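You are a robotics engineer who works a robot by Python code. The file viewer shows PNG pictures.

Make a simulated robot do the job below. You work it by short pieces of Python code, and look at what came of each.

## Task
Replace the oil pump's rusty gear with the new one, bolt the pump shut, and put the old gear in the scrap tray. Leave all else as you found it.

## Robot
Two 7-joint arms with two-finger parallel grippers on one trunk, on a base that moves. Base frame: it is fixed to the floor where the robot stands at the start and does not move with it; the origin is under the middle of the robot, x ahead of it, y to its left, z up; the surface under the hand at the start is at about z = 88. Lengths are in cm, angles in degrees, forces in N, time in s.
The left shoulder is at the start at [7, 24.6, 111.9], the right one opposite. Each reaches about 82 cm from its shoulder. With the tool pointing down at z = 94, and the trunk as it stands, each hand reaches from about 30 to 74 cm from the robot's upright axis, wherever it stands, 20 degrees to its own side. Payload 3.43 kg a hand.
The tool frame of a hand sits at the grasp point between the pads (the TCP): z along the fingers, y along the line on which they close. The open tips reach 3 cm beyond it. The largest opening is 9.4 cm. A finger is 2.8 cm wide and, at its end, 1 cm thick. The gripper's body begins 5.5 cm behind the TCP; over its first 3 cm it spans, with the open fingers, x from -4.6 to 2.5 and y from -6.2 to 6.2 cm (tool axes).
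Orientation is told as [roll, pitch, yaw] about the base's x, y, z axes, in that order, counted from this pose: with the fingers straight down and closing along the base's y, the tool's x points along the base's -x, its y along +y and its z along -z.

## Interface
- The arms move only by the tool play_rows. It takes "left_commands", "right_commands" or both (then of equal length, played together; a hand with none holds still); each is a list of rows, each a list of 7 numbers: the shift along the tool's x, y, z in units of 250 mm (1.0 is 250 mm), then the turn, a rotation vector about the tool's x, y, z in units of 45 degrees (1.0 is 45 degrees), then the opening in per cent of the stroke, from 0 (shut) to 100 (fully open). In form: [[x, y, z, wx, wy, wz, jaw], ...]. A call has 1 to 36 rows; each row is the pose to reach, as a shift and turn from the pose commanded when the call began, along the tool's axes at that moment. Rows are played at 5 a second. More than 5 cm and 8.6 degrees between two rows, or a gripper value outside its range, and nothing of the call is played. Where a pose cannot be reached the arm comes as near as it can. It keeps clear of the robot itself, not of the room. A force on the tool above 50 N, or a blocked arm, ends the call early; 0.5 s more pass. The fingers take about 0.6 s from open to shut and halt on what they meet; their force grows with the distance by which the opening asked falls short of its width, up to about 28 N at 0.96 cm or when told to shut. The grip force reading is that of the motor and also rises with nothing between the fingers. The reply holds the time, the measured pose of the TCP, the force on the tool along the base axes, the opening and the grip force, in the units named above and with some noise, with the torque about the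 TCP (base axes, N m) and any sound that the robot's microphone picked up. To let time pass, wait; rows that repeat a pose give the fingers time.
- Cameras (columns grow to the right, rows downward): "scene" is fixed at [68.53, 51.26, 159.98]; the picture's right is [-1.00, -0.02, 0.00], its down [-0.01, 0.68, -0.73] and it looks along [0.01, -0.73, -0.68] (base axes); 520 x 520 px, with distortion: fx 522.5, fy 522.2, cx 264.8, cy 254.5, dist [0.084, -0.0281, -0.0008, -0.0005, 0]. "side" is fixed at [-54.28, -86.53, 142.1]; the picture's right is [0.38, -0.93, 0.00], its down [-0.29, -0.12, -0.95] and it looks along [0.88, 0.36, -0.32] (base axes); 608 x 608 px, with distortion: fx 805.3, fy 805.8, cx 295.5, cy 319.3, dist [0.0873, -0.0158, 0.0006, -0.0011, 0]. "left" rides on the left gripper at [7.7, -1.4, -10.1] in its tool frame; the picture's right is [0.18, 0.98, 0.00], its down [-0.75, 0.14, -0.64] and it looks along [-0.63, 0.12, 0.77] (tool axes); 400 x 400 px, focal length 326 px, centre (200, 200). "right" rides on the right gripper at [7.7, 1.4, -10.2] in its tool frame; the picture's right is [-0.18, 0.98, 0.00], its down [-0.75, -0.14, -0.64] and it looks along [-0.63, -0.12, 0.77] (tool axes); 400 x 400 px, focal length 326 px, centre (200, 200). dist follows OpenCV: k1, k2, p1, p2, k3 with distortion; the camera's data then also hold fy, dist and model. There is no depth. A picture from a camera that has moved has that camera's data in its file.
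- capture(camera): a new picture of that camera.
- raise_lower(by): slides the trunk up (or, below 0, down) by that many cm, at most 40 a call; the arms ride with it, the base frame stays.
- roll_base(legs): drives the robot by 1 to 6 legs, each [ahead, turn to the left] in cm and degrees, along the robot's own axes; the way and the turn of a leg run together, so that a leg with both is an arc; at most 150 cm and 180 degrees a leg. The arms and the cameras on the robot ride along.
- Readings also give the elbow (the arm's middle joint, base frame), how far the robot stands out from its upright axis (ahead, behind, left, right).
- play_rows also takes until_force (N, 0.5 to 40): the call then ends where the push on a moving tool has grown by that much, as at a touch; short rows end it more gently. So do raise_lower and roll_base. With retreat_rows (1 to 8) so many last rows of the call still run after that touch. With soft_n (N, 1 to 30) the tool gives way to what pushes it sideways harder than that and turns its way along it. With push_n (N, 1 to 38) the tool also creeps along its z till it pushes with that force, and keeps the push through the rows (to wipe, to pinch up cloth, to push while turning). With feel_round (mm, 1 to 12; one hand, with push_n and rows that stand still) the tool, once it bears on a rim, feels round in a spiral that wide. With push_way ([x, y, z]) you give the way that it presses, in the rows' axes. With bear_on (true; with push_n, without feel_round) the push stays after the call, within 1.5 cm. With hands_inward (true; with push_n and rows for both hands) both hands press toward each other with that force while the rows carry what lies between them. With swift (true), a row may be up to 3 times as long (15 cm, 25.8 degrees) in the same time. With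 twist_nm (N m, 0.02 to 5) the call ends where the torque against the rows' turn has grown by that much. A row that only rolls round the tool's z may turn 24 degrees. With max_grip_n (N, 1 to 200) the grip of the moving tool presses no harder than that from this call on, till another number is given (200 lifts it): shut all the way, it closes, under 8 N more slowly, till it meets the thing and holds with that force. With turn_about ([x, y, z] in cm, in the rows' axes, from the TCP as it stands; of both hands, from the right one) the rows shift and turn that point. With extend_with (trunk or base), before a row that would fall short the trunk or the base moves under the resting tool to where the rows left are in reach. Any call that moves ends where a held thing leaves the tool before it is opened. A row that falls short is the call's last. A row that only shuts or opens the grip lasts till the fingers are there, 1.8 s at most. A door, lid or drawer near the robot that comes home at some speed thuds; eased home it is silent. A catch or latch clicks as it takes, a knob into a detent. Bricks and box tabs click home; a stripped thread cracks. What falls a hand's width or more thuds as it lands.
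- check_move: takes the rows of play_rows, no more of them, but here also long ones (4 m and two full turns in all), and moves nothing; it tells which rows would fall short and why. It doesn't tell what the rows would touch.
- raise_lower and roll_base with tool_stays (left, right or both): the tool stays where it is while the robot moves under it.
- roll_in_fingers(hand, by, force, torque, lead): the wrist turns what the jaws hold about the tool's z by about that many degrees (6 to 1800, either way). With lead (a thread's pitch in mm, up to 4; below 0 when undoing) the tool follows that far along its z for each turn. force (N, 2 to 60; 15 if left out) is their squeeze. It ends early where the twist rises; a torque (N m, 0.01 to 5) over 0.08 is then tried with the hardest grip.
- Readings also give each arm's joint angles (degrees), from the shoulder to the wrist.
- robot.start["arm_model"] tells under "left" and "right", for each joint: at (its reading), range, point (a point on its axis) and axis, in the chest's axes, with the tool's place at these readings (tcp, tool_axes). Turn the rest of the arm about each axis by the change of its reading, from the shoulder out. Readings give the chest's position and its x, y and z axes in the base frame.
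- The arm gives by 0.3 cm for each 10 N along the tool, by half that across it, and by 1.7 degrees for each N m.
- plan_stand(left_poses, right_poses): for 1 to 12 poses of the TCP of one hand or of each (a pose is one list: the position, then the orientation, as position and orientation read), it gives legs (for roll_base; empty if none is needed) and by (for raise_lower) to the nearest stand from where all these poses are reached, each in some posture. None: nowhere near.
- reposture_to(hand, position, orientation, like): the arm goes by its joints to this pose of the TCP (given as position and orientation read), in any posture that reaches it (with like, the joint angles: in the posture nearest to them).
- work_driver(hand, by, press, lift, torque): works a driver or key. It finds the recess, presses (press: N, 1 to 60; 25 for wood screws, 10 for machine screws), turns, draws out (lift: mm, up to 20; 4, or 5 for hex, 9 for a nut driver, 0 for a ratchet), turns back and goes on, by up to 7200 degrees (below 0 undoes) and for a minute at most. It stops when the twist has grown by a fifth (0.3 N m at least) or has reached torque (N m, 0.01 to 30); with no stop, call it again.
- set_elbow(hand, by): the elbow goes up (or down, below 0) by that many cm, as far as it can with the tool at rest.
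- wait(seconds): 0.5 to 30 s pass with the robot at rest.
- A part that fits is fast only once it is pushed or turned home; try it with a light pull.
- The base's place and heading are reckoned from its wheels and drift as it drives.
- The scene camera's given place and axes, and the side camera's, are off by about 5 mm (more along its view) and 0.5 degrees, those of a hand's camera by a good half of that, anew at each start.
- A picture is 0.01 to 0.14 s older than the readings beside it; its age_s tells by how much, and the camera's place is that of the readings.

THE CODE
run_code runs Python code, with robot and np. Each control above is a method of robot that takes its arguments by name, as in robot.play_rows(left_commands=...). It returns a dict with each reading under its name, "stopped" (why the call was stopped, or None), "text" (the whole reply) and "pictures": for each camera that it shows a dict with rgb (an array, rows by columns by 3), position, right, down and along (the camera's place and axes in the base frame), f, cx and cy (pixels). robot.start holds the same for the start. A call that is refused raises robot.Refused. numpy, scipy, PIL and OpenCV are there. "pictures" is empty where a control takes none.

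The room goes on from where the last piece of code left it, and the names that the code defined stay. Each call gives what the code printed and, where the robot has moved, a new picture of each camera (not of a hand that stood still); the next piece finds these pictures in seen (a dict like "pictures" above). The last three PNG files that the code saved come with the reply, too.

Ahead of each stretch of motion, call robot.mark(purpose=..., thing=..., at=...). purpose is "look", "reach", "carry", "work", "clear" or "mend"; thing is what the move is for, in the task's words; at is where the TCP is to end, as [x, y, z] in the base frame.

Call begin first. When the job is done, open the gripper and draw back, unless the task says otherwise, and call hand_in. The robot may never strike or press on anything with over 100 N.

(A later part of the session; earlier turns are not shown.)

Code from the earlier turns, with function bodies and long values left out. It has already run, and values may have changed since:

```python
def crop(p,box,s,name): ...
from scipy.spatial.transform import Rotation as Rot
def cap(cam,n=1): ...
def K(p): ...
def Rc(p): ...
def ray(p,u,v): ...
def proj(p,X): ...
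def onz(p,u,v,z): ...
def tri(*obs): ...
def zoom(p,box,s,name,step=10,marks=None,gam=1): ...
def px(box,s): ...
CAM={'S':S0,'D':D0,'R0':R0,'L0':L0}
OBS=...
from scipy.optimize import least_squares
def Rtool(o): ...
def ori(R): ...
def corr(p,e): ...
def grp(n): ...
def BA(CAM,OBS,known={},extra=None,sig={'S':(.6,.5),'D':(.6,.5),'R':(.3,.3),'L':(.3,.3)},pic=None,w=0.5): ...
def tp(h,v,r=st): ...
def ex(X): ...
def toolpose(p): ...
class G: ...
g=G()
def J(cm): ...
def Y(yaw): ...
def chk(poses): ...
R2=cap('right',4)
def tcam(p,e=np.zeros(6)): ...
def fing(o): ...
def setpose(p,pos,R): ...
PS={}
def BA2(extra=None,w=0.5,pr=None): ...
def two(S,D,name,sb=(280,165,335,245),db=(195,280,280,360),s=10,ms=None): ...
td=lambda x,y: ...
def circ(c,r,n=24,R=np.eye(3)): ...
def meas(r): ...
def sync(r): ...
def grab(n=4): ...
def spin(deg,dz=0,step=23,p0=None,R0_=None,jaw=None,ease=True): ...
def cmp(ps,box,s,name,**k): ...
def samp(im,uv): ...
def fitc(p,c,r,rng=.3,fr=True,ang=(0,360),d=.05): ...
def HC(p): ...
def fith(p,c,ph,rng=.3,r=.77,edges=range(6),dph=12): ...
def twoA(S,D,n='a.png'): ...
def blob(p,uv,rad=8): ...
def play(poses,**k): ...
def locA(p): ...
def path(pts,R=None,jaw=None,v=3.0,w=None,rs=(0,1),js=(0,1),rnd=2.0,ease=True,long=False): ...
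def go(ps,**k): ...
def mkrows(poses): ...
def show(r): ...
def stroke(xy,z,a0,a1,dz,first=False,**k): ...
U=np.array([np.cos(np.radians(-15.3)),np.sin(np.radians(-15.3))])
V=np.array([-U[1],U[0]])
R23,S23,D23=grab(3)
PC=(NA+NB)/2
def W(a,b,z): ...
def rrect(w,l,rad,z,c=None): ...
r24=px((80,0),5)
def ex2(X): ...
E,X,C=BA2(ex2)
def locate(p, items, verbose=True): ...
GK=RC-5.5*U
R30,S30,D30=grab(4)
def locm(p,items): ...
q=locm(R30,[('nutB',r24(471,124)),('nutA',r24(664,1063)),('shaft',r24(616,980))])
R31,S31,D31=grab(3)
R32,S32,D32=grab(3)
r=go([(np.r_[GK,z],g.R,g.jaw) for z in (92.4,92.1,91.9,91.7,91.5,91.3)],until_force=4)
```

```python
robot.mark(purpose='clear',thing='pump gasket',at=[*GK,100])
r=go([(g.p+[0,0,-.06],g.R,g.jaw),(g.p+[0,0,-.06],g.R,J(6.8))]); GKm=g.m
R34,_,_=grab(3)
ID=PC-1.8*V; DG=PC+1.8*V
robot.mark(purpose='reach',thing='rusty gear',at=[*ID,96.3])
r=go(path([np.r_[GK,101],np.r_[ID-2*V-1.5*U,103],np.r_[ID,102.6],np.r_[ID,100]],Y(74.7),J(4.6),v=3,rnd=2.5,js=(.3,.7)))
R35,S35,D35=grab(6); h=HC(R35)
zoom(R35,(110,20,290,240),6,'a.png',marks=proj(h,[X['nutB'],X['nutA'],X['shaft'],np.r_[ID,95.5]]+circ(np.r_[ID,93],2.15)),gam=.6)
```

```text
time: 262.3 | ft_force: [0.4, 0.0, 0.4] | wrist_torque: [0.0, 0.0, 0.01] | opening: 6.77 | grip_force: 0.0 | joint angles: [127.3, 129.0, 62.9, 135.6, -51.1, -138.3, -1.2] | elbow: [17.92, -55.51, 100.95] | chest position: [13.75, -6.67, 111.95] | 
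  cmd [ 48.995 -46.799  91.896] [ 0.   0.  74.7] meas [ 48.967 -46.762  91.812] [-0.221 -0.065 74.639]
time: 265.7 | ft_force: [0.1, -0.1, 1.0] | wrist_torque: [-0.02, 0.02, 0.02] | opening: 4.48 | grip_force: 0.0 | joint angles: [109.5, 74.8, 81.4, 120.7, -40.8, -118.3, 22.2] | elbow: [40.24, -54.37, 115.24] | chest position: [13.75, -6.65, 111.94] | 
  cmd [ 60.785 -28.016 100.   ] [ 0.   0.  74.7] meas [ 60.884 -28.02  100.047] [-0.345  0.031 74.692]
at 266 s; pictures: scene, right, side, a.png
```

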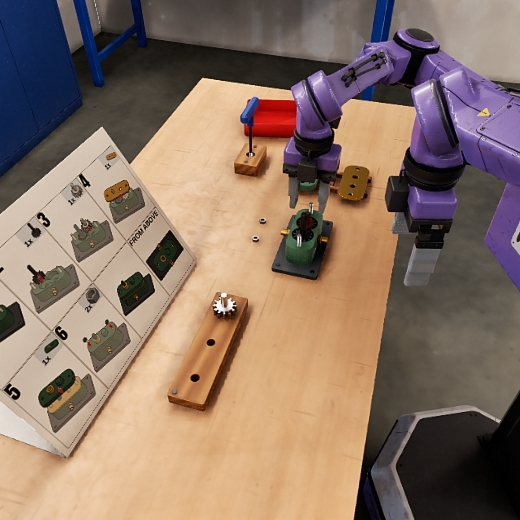

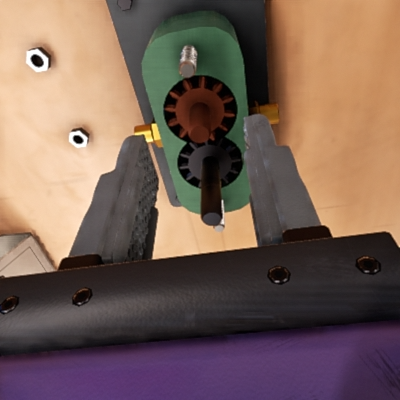

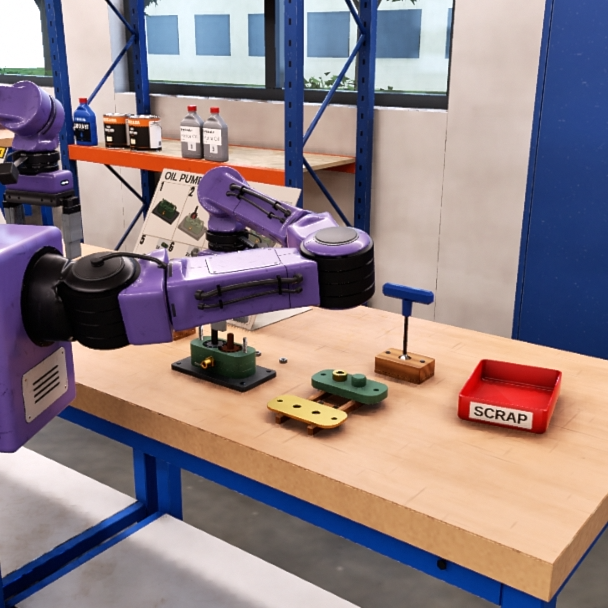

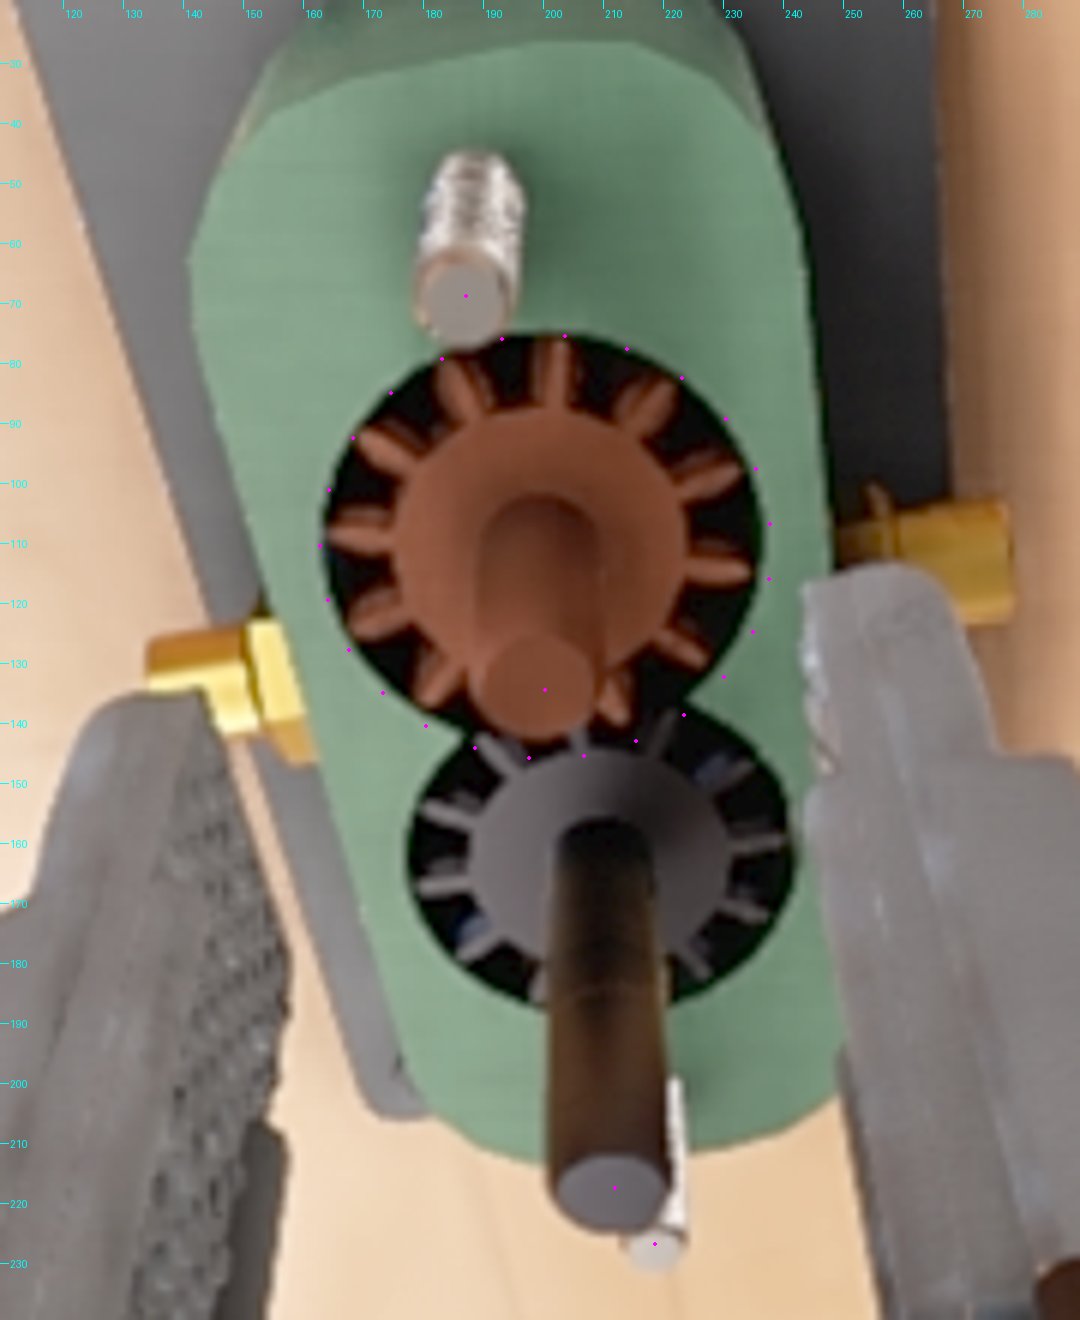

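```python
r35=px((110,20),6)
it=[('nutB',r35(463,303)),('nutA',r35(654,1251)),('shaft',r35(611,1191))]
q=locm(R35,it); CAM['R35']=R35
for k,uv in it: OBS[k]['R35']=uv
OBS['idler']['R35']=r35(537,686)
def teeth(h,c,r0=1.6,r1=1.95,ang=None):
    a=np.radians(np.arange(0,360,1.) if ang is None else np.arange(*ang,1.)); im=h['rgb'].astype(float); v=0
    for rr in np.linspace(r0,r1,5): v=v+samp(im,proj(h,np.array(c)+rr*np.c_[np.cos(a),np.sin(a),0*a])).sum(1)
    z=((v-v.mean())*np.exp(12j*a)).sum(); return np.degrees(np.angle(z))/12
print('old phase',teeth(h,np.r_[ID,93]+R35['tp']-q,ang=(150,390)))
g.p=g.p+np.r_[(q-g.p)[:2]*.6,0]; g.R=Rtool([-.25,0,74.7])
robot.mark(purpose='reach',thing='rusty gear',at=[*ID,96.3])
r=go(path([np.r_[ID,96.35]],Y(74.7),J(2.2),v=1.5),until_force=6); assert not r['stopped']
r=go([(g.p.copy(),g.R,J(.45))])
R36,S36,D36=grab(4)
robot.mark(purpose='carry',thing='rusty gear',at=[*ID,103])
r=go(path([g.p+[0,0,7]],v=.8),until_force=8,soft_n=2)
R37,S37,D37=grab(4)
cmp([R36,R37],(110,20,290,260),4,'a.png',gam=.6)
two(S37,D37,'b.png',sb=(275,170,335,260))
```

```text
locate [ 60.841 -28.048 100.029] d [-0.042 -0.029 -0.019] res [-0.071  0.02  -0.16  -0.537  0.227  0.359]
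old phase -2.6183244276566118
time: 267.9 | ft_force: [1.1, 0.9, 0.0] | wrist_torque: [0.01, 0.01, 0.02] | opening: 2.12 | grip_force: 0.1 | joint angles: [105.8, 75.6, 79.1, 122.2, -48.2, -111.8, 18.9] | elbow: [39.92, -54.56, 114.11] | chest position: [13.75, -6.66, 111.94] | 
  cmd [ 60.785 -28.016  96.35 ] [ 0.   0.  74.7] meas [ 60.747 -27.982  96.328] [-0.224  0.004 74.634]
time: 268.6 | ft_force: [1.8, 0.0, 1.1] | mean force: [0.59, 0.27, 0.66] | wrist_torque: [0.01, -0.09, 0.03] | opening: 1.13 | grip_force: 18.4 | joint angles: [105.8, 75.6, 79.1, 122.2, -48.2, -111.8, 18.9] | elbow: [39.92, -54.56, 114.11] | chest position: [13.77, -6.65, 111.94] | 
  cmd [ 60.785 -28.016  96.35 ] [ 0.   0.  74.7] meas [ 60.777 -27.991  96.344] [-0.225 -0.004 74.63 ]
time: 272.1 | ft_force: [-0.8, -0.8, -1.7] | wrist_torque: [0.06, 0.02, 0.01] | opening: 1.13 | grip_force: 18.3 | joint angles: [115.8, 73.7, 80.0, 119.3, -33.8, -123.3, 25.1] | elbow: [40.13, -53.89, 116.26] | chest position: [13.77, -6.66, 111.94] | 
sync [ 60.688 -28.019 103.341] [-0.304  0.075 74.577]
  cmd [ 60.688 -28.019 103.341] [-0.304  0.075 74.577] meas [ 60.676 -28.031 103.29 ] [-0.245 -0.014 74.594]
at 272 s; pictures: scene, right, side, a.png, b.png
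```

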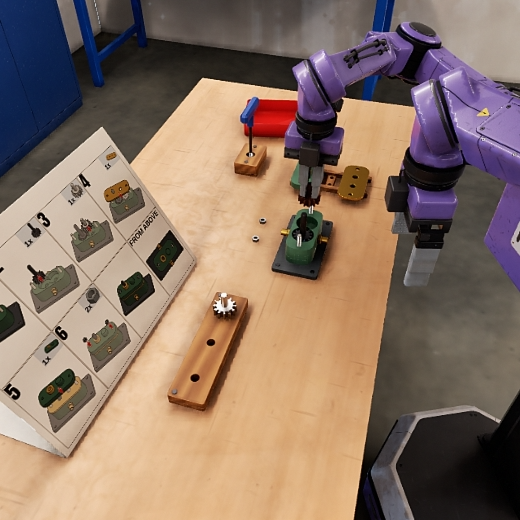

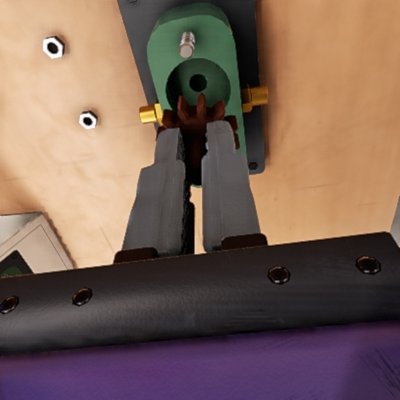

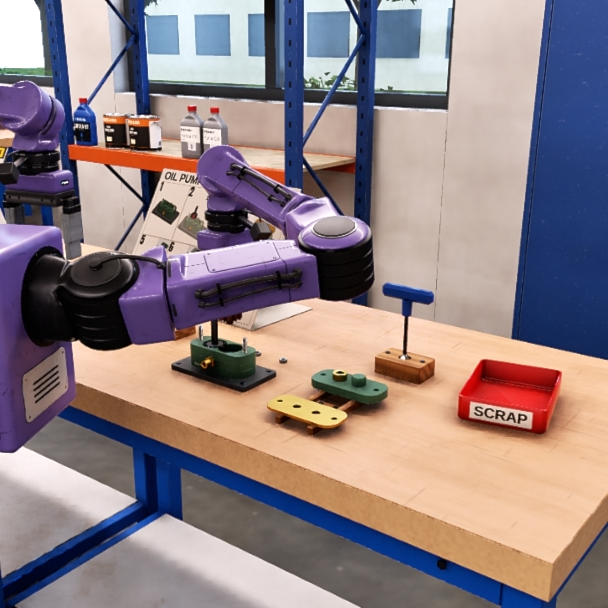

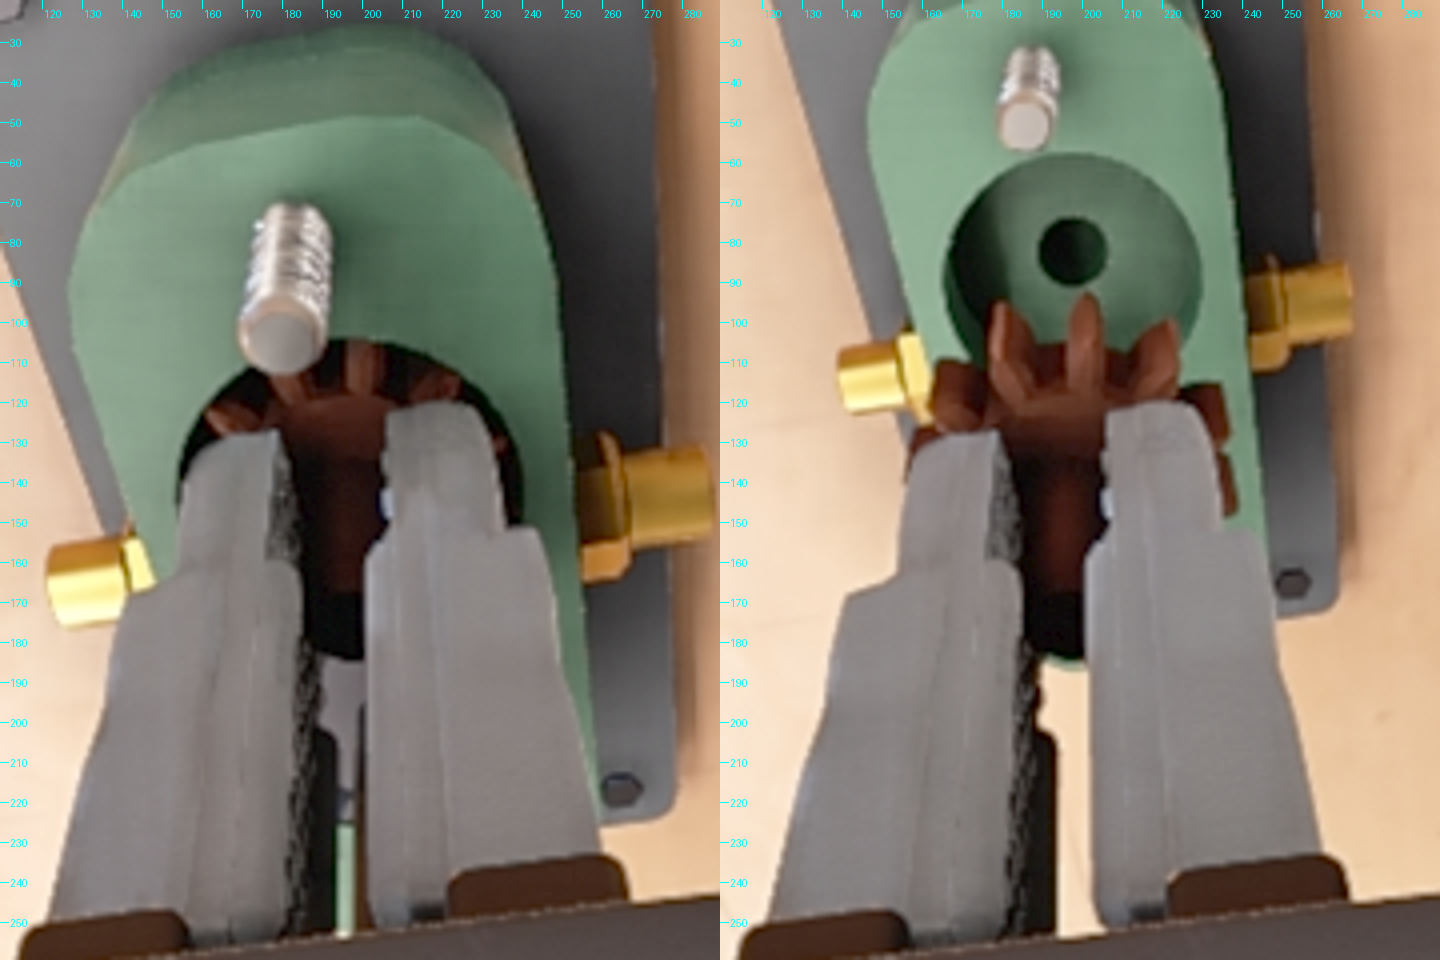

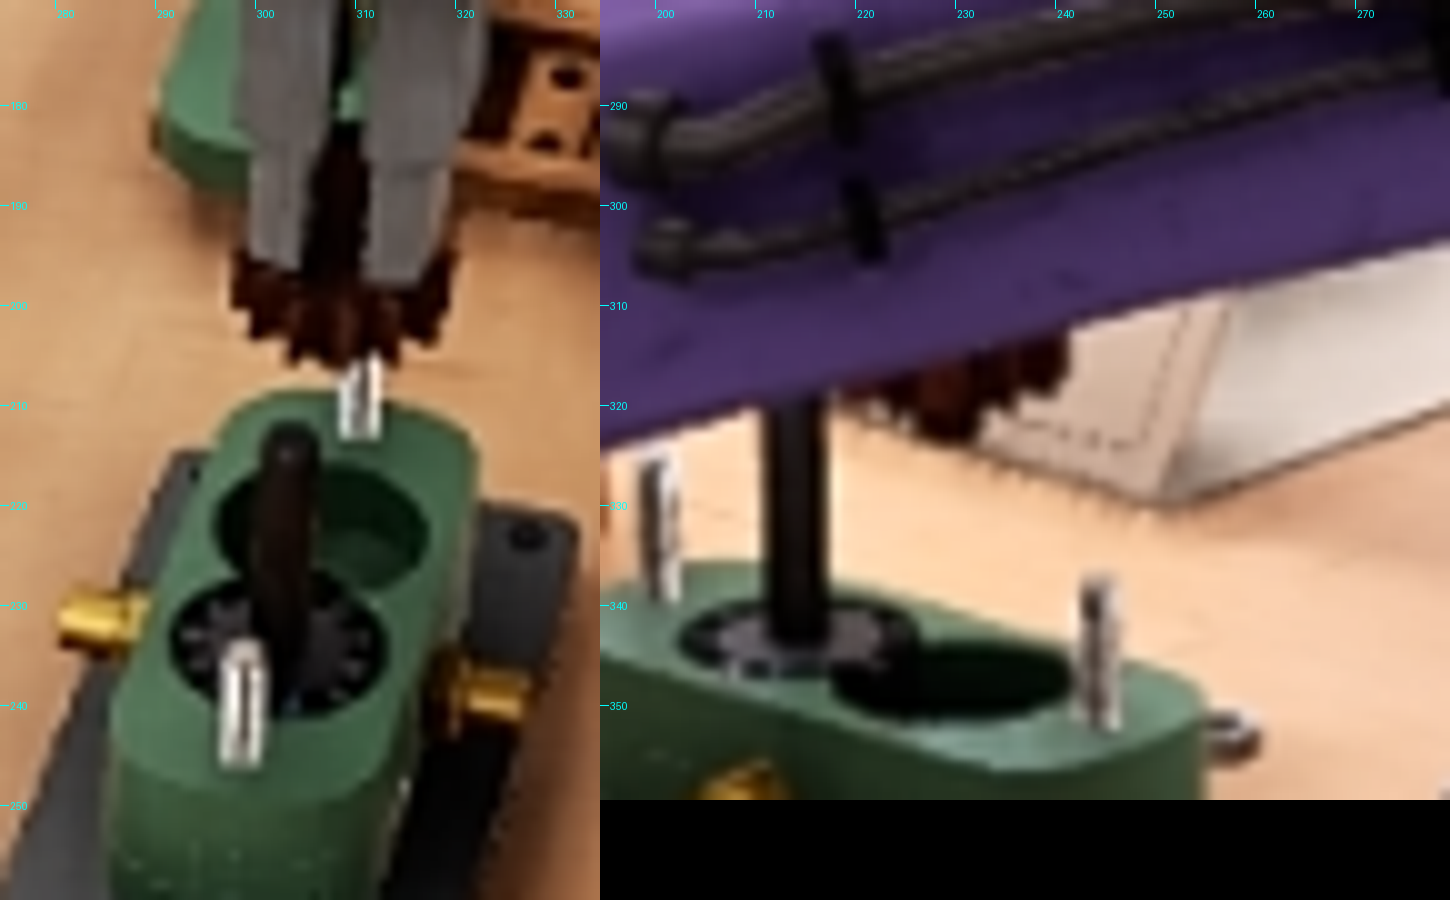

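```python
RT=Y(120)@Rot.from_rotvec([0,np.radians(30),0]).as_matrix(); print(RT[:,2])
TR=np.array([64.3,-72.6]); g.R=Rtool([-.24,0,74.6])
robot.mark(purpose='carry',thing='rusty gear',at=[*TR,93.9])
r=go(path([[60.5,-33,104.5],[61.5,-60,104.5],np.r_[TR,102.5],np.r_[TR,95.6]],RT,v=3.2,rnd=5,rs=(.25,.9)))
r=go([(np.r_[TR,z],g.R,g.jaw) for z in (95,94.6,94.3,94.0,93.7,93.4,93.1)],until_force=3)
R38,S38,D38=grab(2)
```

```text
[ 0.25  -0.433 -0.866]
time: 276.3 | ft_force: [-0.3, 0.7, -1.9] | wrist_torque: [0.03, 0.0, 0.01] | opening: 1.13 | grip_force: 18.5 | joint angles: [128.0, 106.2, 62.4, 88.2, -94.9, -97.7, -96.0] | elbow: [27.25, -58.04, 107.06] | chest position: [13.78, -6.7, 111.93] | 
  cmd [ 64.3 -72.6  95.6] [ -0.  30. 120.] meas [ 64.653 -72.477  95.509] [  0.374  29.871 120.343]
time: 278.2 | ft_force: [0.2, -0.1, -0.8] | wrist_torque: [0.01, -0.01, -0.01] | opening: 1.13 | grip_force: 17.9 | joint angles: [127.0, 106.6, 60.7, 87.9, -96.4, -94.2, -96.6] | elbow: [26.89, -58.28, 107.0] | chest position: [13.77, -6.7, 111.93] | stopped in row 7 (right hand): the force on the tool changed by as much as was asked; the commanded pose now lies on the row's line, as far along as the tool got | 
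  cmd [ 64.3   -72.6    93.704] [ -0.  30. 120.] meas [ 64.529 -72.607  93.704] [  0.239  29.917 120.25 ]
at 278 s; pictures: scene, right, side
```

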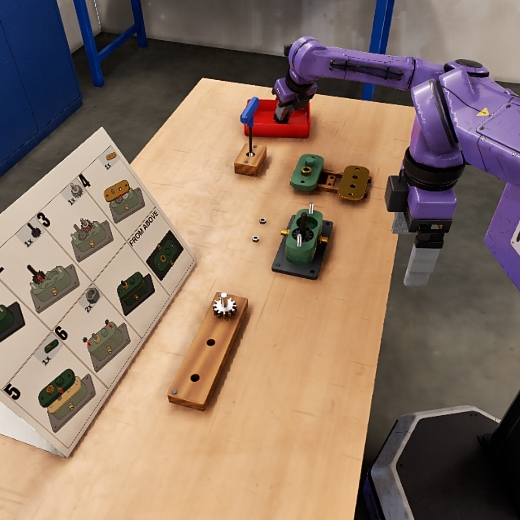

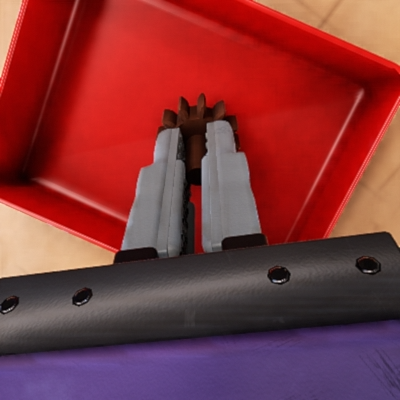

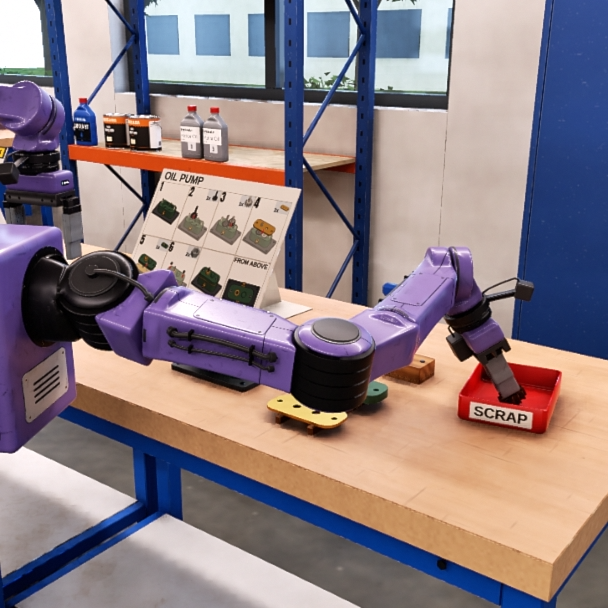

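```python
print('sheet',[onz(C['S'],*uv,88) for uv in ((196,263),(68,458))],tri((C['S'],102,127),(C['D'],301,187)))
NG=X['geartop'][:2].copy(); print('new phase',teeth(C['S'],np.r_[NG,91.45]),teeth(HC(R23),np.r_[NG,91.45],ang=(150,330)))
robot.mark(purpose='clear',thing='rusty gear',at=[63,-70,102])
r=go([(g.p.copy(),g.R,J(2.8))])
robot.mark(purpose='reach',thing='new gear',at=[*NG,94.8])
r=go(path([g.p-g.R[:,2]*5,[62,-68,104],[63,-40,105],np.r_[NG-2*U-2*V,103.5],np.r_[NG,102],np.r_[NG,98.8]],Y(74.7),J(4.6),v=4.2,rnd=4,rs=(.1,.6),js=(.3,.7)))
R39,S39,D39=grab(6); h=HC(R39)
print('new phase',teeth(h,np.r_[NG,91.45]))
zoom(R39,(130,40,270,180),8,'a.png',marks=proj(h,[X['geartop'],X['bs2'],X['hole1']]+circ(np.r_[NG,91.45],2.1,12)),gam=.8)
zoom(D39,(445,345,575,445),6,'b.png')
```

```text
sheet [array([ 82.303, -21.061,  88.   ]), array([95.552, 17.736, 88.   ])] (array([ 96.233, -26.743, 114.354]), [0.28748853800021645, 0.2874885380002469])
new phase 0.5910565695173887 -1.8938886172818001
time: 278.7 | ft_force: [-0.2, -0.6, 0.1] | mean force: [0.34, -0.32, -0.3] | wrist_torque: [0.01, 0.0, 0.0] | opening: 2.84 | grip_force: 0.1 | joint angles: [127.0, 106.8, 60.7, 88.1, -96.4, -94.3, -96.5] | elbow: [26.74, -58.2, 107.34] | chest position: [13.74, -6.67, 111.94] | 
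  cmd [ 64.3   -72.6    93.704] [ -0.  30. 120.] meas [ 64.429 -72.523  93.79 ] [  0.269  29.878 120.377]
time: 283.5 | ft_force: [0.0, -0.4, -0.4] | wrist_torque: [-0.03, -0.03, -0.01] | opening: 4.64 | grip_force: 0.0 | joint angles: [102.6, 23.6, 80.3, 68.3, -42.2, -109.7, 15.3] | elbow: [53.89, -33.16, 117.63] | chest position: [13.76, -6.62, 111.95] | 
  cmd [75.658 -7.599 98.8  ] [-0.   0.  74.7] meas [75.373 -7.434 99.079] [ 0.026  0.094 74.616]
new phase 1.764956732605316
at 283 s; pictures: scene, right, side, a.png, b.png
```

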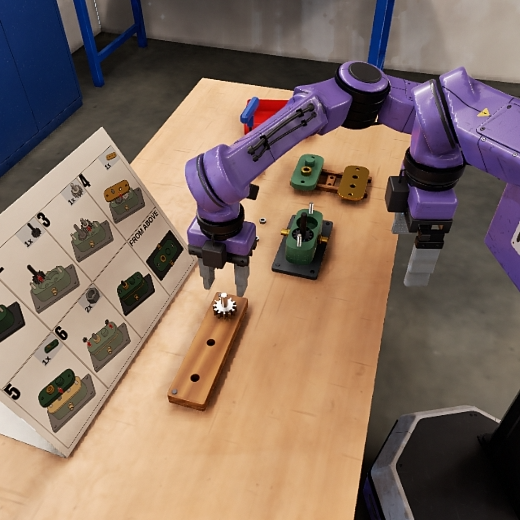

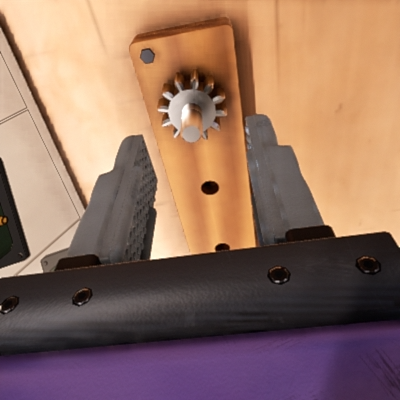

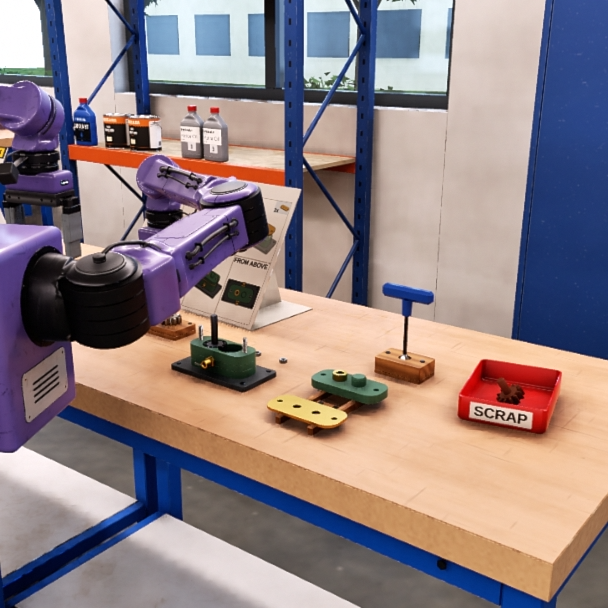

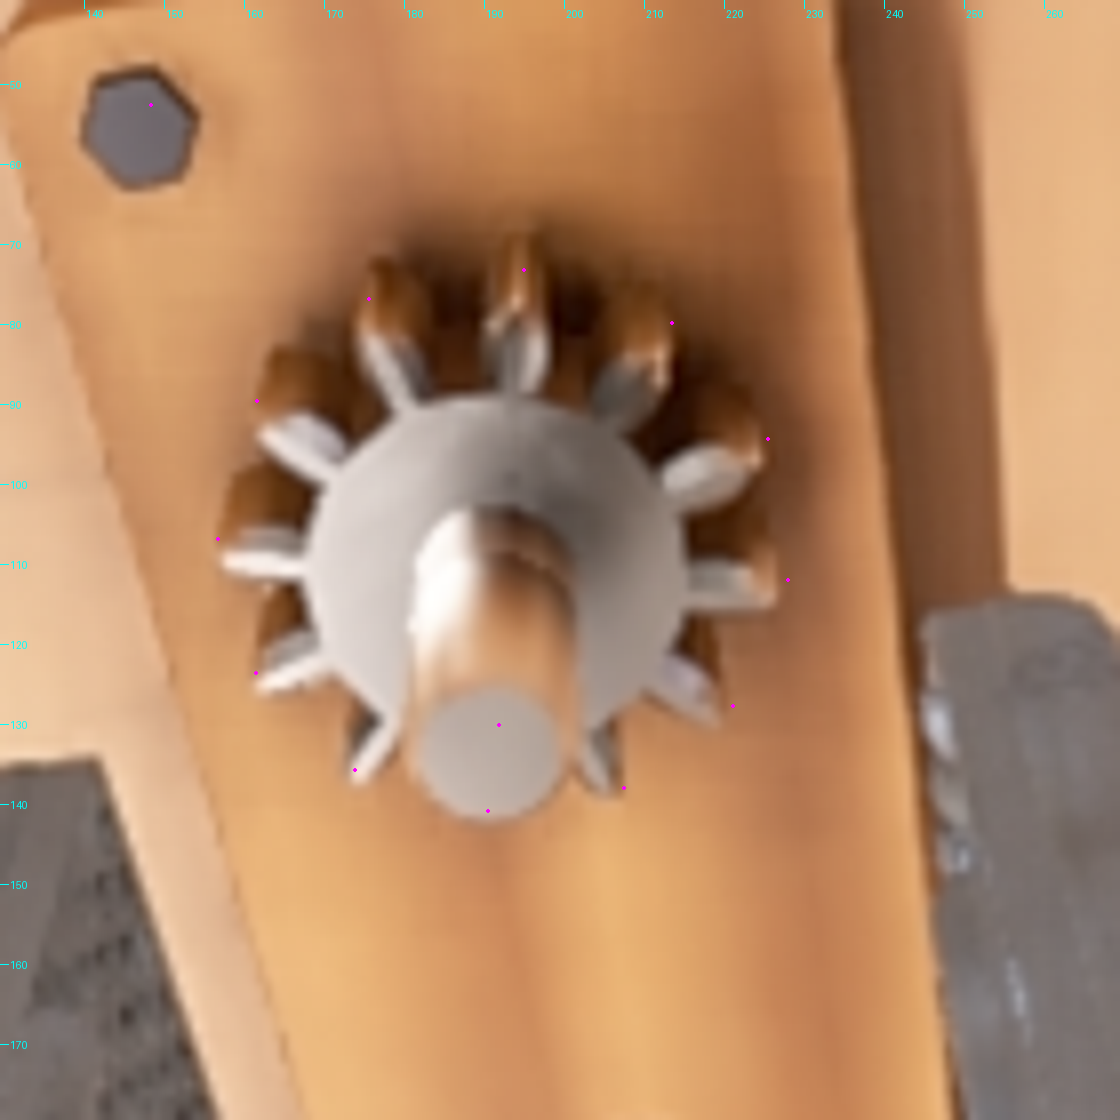

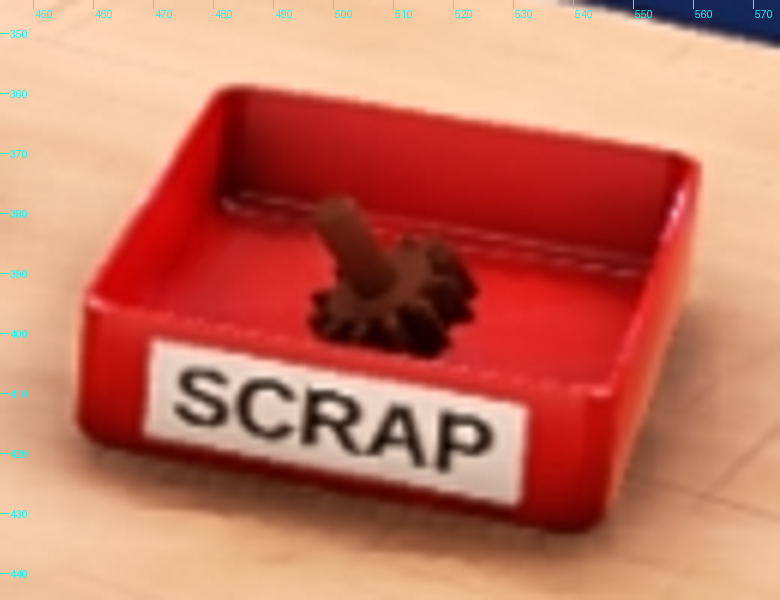

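```python
r39=px((130,40),8)
it=[('geartop',r39(490,755)),('bs2',r39(139,133)),('hole1',tuple(proj(h,fitc(h,X['hole1'],.62)[0])[0]))]
q=locm(R39,it); CAM['R39']=R39; PS['R39']=.1
for k,uv in it: OBS[k]['R39']=uv
g.p=g.p+(q-g.p)*.75
robot.mark(purpose='reach',thing='new gear',at=[*NG,94.8])
r=go(path([np.r_[NG,94.8]],Y(74.7),J(2.2),v=1.5),until_force=6); assert not r['stopped']
R40,S40,D40=grab(4); h=HC(R40)
zoom(R40,(130,60,270,220),7,'a.png',marks=proj(h,[X['geartop'],X['bs2'],X['hole1']]+circ(np.r_[NG,91.45],2.1,12)),gam=.8)
```

```text
locate [75.214 -7.567 99.052] d [-0.159 -0.133 -0.027] res [-0.437 -0.318  0.226  0.082  0.399  0.156]
time: 285.7 | ft_force: [0.9, 0.1, 0.8] | wrist_torque: [0.03, 0.03, 0.03] | opening: 2.3 | grip_force: 0.0 | joint angles: [98.1, 23.5, 79.9, 67.6, -47.3, -104.9, 12.3] | elbow: [53.81, -33.05, 114.94] | chest position: [13.76, -6.65, 111.9] | 
  cmd [75.658 -7.599 94.8  ] [ 0.   0.  74.7] meas [75.947 -7.612 94.642] [ 0.154  0.148 74.601]
at 286 s; pictures: scene, right, side, a.png
```

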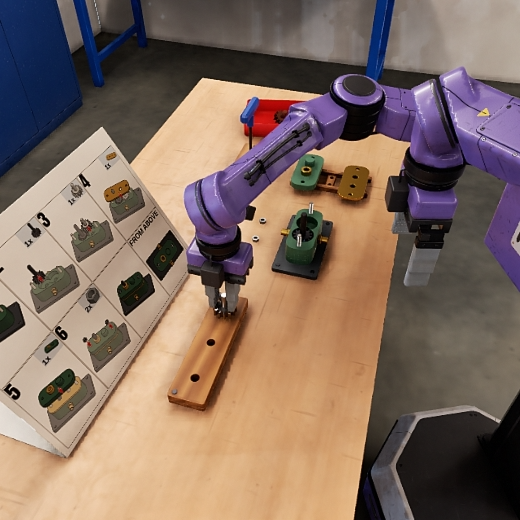

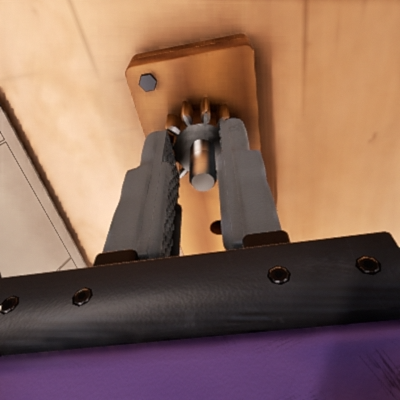

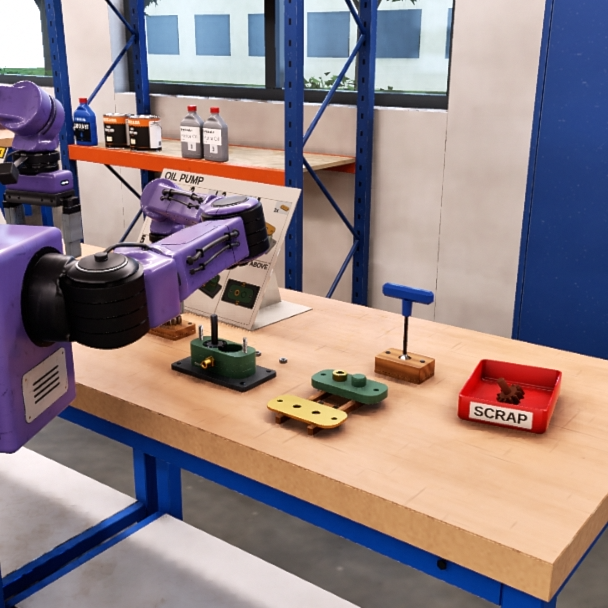

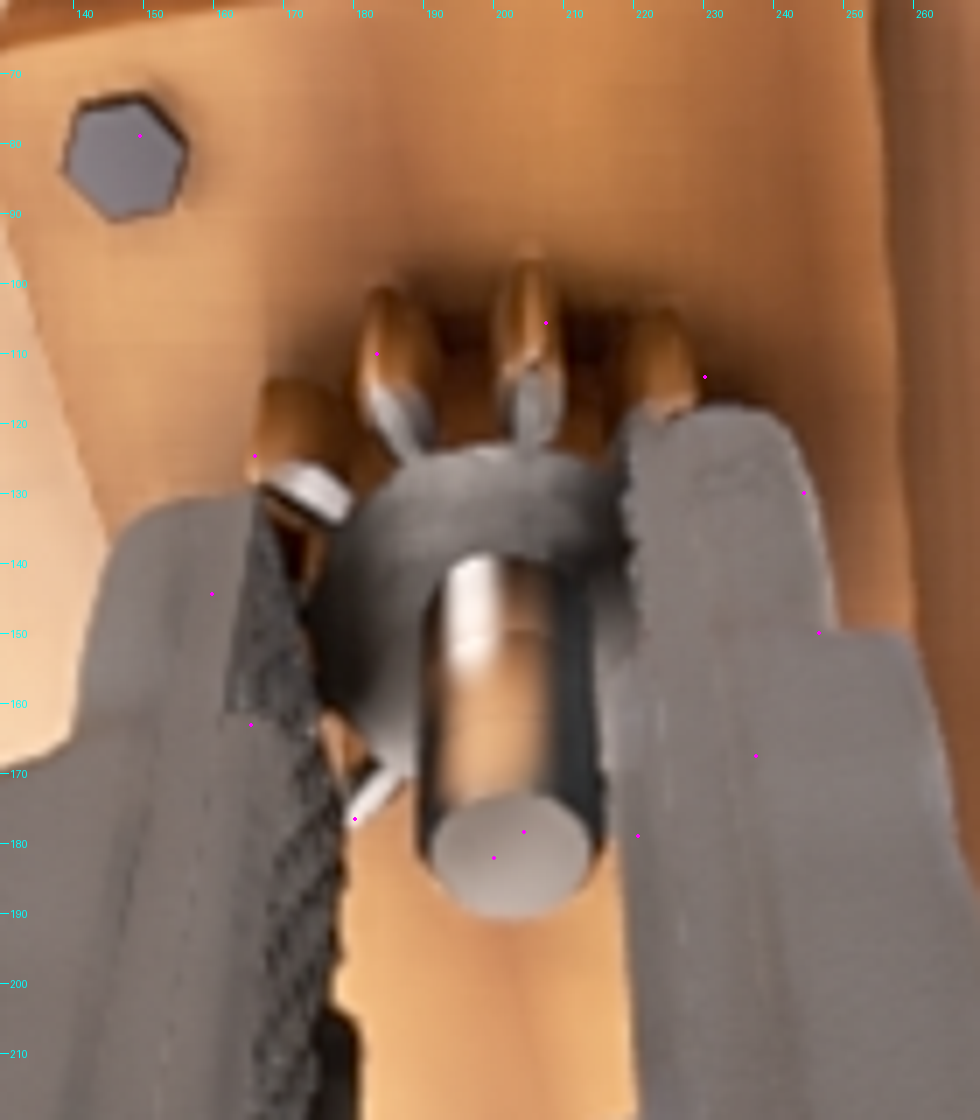

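```python
r40=px((130,60),7); it=[('geartop',r40(511,852)),('bs2',r40(125,160))]
q=locm(R40,it); CAM['R40']=R40
for k,uv in it: OBS[k]['R40']=uv
g.p=q.copy(); g.R=Rtool([.1,.1,74.65])
robot.mark(purpose='reach',thing='new gear',at=[*NG,94.7])
r=go([(np.r_[NG,94.7],Y(74.7),J(1.7)),(np.r_[NG,94.7],Y(74.7),J(.2))])
R41,_,_=grab(3)
robot.mark(purpose='carry',thing='new gear',at=[*ID,96.3])
r=go(path([g.p+[0,0,2.2]],v=.7),until_force=8); assert not r['stopped']
R42,S42,D42=grab(4)
cmp([R37,R41,R42],(145,80,250,200),4.5,'a.png',gam=.7)
```

```text
locate [75.806 -7.698 94.616] d [-0.141 -0.087 -0.026] res [-0.34   0.103  0.418 -0.207]
time: 286.8 | ft_force: [0.1, -0.9, -0.3] | wrist_torque: [-0.03, -0.02, -0.01] | opening: 1.1 | grip_force: 26.1 | joint angles: [98.2, 23.4, 79.8, 67.9, -47.3, -104.8, 12.7] | elbow: [53.98, -32.78, 115.25] | chest position: [13.78, -6.66, 111.9] | 
  cmd [75.658 -7.599 94.7  ] [ 0.   0.  74.7] meas [75.715 -7.462 94.698] [ 0.142  0.142 74.593]
time: 289.3 | ft_force: [-0.3, -0.5, -1.1] | wrist_torque: [0.0, -0.02, -0.01] | opening: 1.1 | grip_force: 25.2 | joint angles: [99.4, 23.6, 81.9, 67.7, -45.4, -108.7, 14.5] | elbow: [53.86, -33.16, 116.34] | chest position: [13.78, -6.66, 111.95] | 
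  cmd [75.658 -7.599 96.9  ] [ 0.   0.  74.7] meas [75.635 -7.587 97.079] [ 0.227  0.109 74.679]
at 289 s; pictures: scene, right, side, a.png
```

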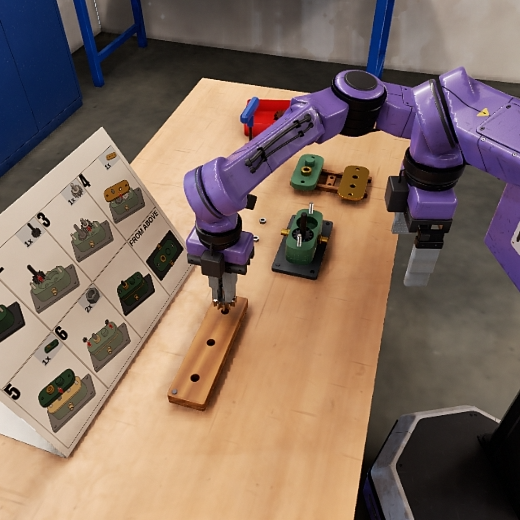

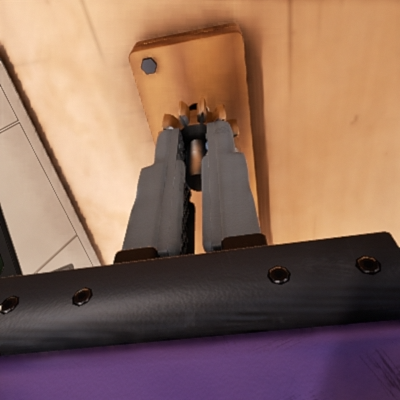

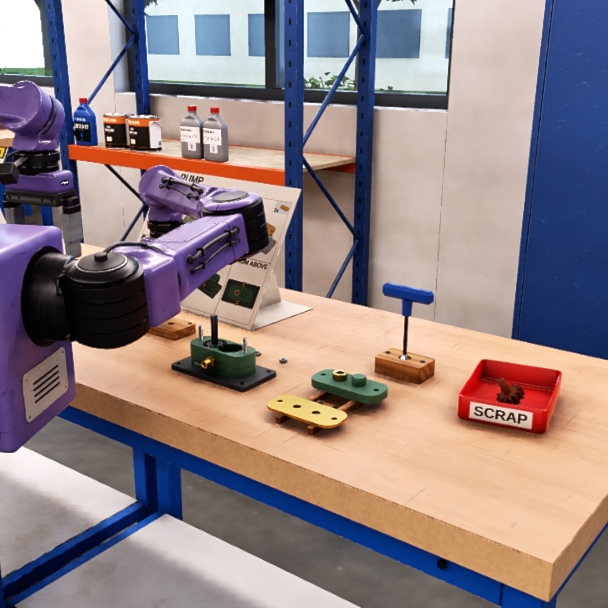

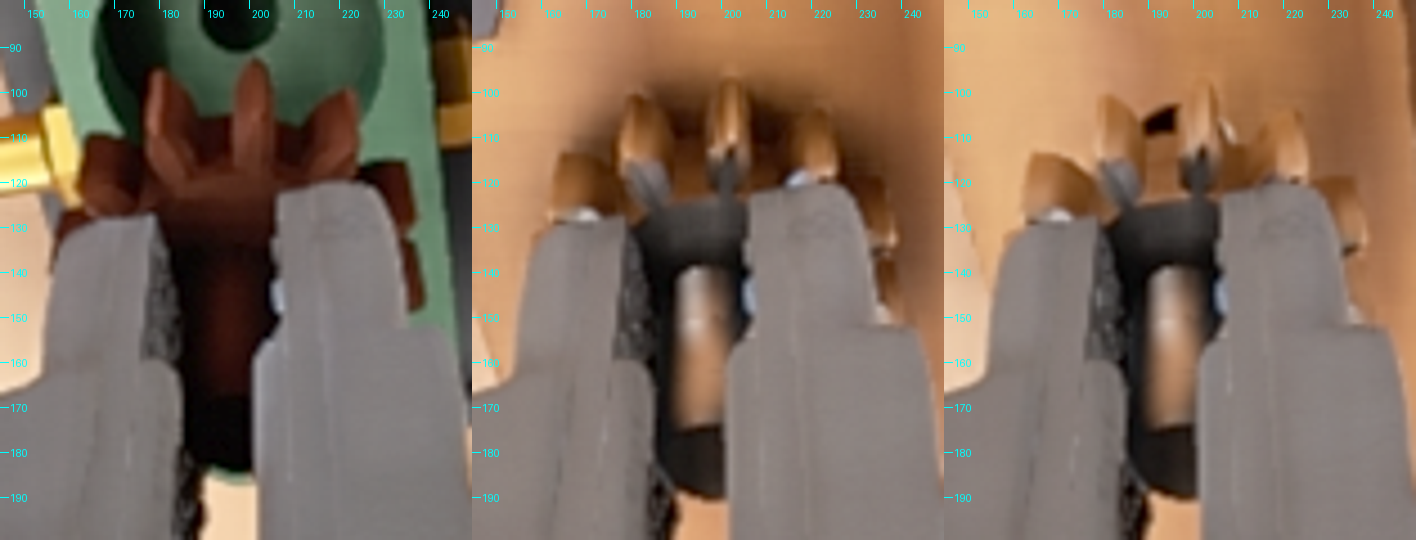

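```python
E,X,C=BA2(ex2,pr=['nutA','nutB','shaft','idler','geartop','bnB']); TC=tcam(R2,E['R'])
robot.mark(purpose='carry',thing='new gear',at=[*ID,96.2])
g.R=Rtool([.15,.1,74.7])
r=go(path([np.r_[NG-U,102],np.r_[ID+5*U,104.6],np.r_[ID,104.2],np.r_[ID,100]],Y(74.7),v=3,rnd=2))
r=go(path([np.r_[ID,98.4]],v=.7))
R43,S43,D43=grab(6); h=HC(R43)
zoom(R43,(130,60,280,220),7,'a.png',marks=proj(h,[X['nutB'],X['p_nearA']]+circ(np.r_[ID,92.95],2.14,36)),gam=.6)
two(S43,D43,'b.png',sb=(275,170,335,260))
```

```text
nutA [ 62.637 -21.361  95.446] sd [0.028 0.031 0.09 ] {'S': 0.1, 'D': 0.5, 'R12': 0.1, 'R24': 0.2, 'R30': 0.6, 'R35': 0.1}
nutB [ 59.934 -31.211  95.407] sd [0.025 0.029 0.094] {'S': 0.2, 'D': 0.3, 'R1': 0.3, 'R24': 0.3, 'R30': 0.2, 'R35': 0.1}
shaft [ 61.771 -24.567  97.983] sd [0.037 0.06  0.106] {'S': 0.3, 'D': 0.4, 'R24': 0.5, 'R30': 0.6, 'R35': 0.1}
geartop [75.743 -7.531 94.067] sd [0.062 0.075 0.121] {'S': 0.1, 'D': 0.3, 'R39': 0.2, 'R40': 0.1}
bnB [ 69.718 -34.     88.499] sd [0.07  0.05  0.129] {'R24': 0.0, 'S': 0.0, 'D': 0.1}
idler [ 60.804 -28.079  95.441] sd [0.04  0.055 0.134] {'R30': 0.3, 'D': 0.2, 'R35': 0.3}
R [ 0.008 -0.104 -0.556  0.051 -0.238  0.108] [0.034 0.049 0.086 0.127 0.103 0.099] m [-0.3    0.027  0.356 -0.04   0.015  0.081]
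R30 [-0.055 -0.044 -0.012 -0.035  0.003  0.031]
R35 [-0.019 -0.003 -0.021 -0.003  0.007 -0.009]
R39 [-0.038 -0.045 -0.034  0.002  0.004  0.009]
R40 [-0.031 -0.005  0.005 -0.003  0.009 -0.008]
time: 292.7 | ft_force: [-0.1, -0.4, -1.0] | wrist_torque: [0.01, 0.02, 0.0] | opening: 1.1 | grip_force: 25.3 | joint angles: [112.6, 74.1, 77.9, 120.2, -40.5, -117.0, 21.2] | elbow: [40.36, -54.29, 115.73] | chest position: [13.76, -6.66, 111.95] | 
  cmd [ 60.785 -28.016 100.   ] [ 0.   0.  74.7] meas [ 60.956 -27.852 100.017] [ 0.083 -0.142 74.662]
time: 293.8 | ft_force: [0.3, 0.5, -1.2] | wrist_torque: [0.01, -0.01, -0.02] | opening: 1.1 | grip_force: 25.8 | joint angles: [110.9, 74.6, 77.0, 120.8, -43.9, -114.1, 19.5] | elbow: [40.21, -54.25, 115.04] | chest position: [13.77, -6.67, 111.95] | 
  cmd [ 60.785 -28.016  98.4  ] [ 0.   0.  74.7] meas [ 61.081 -27.984  98.312] [ 0.039 -0.142 74.667]
at 294 s; pictures: scene, right, side, a.png, b.png
```

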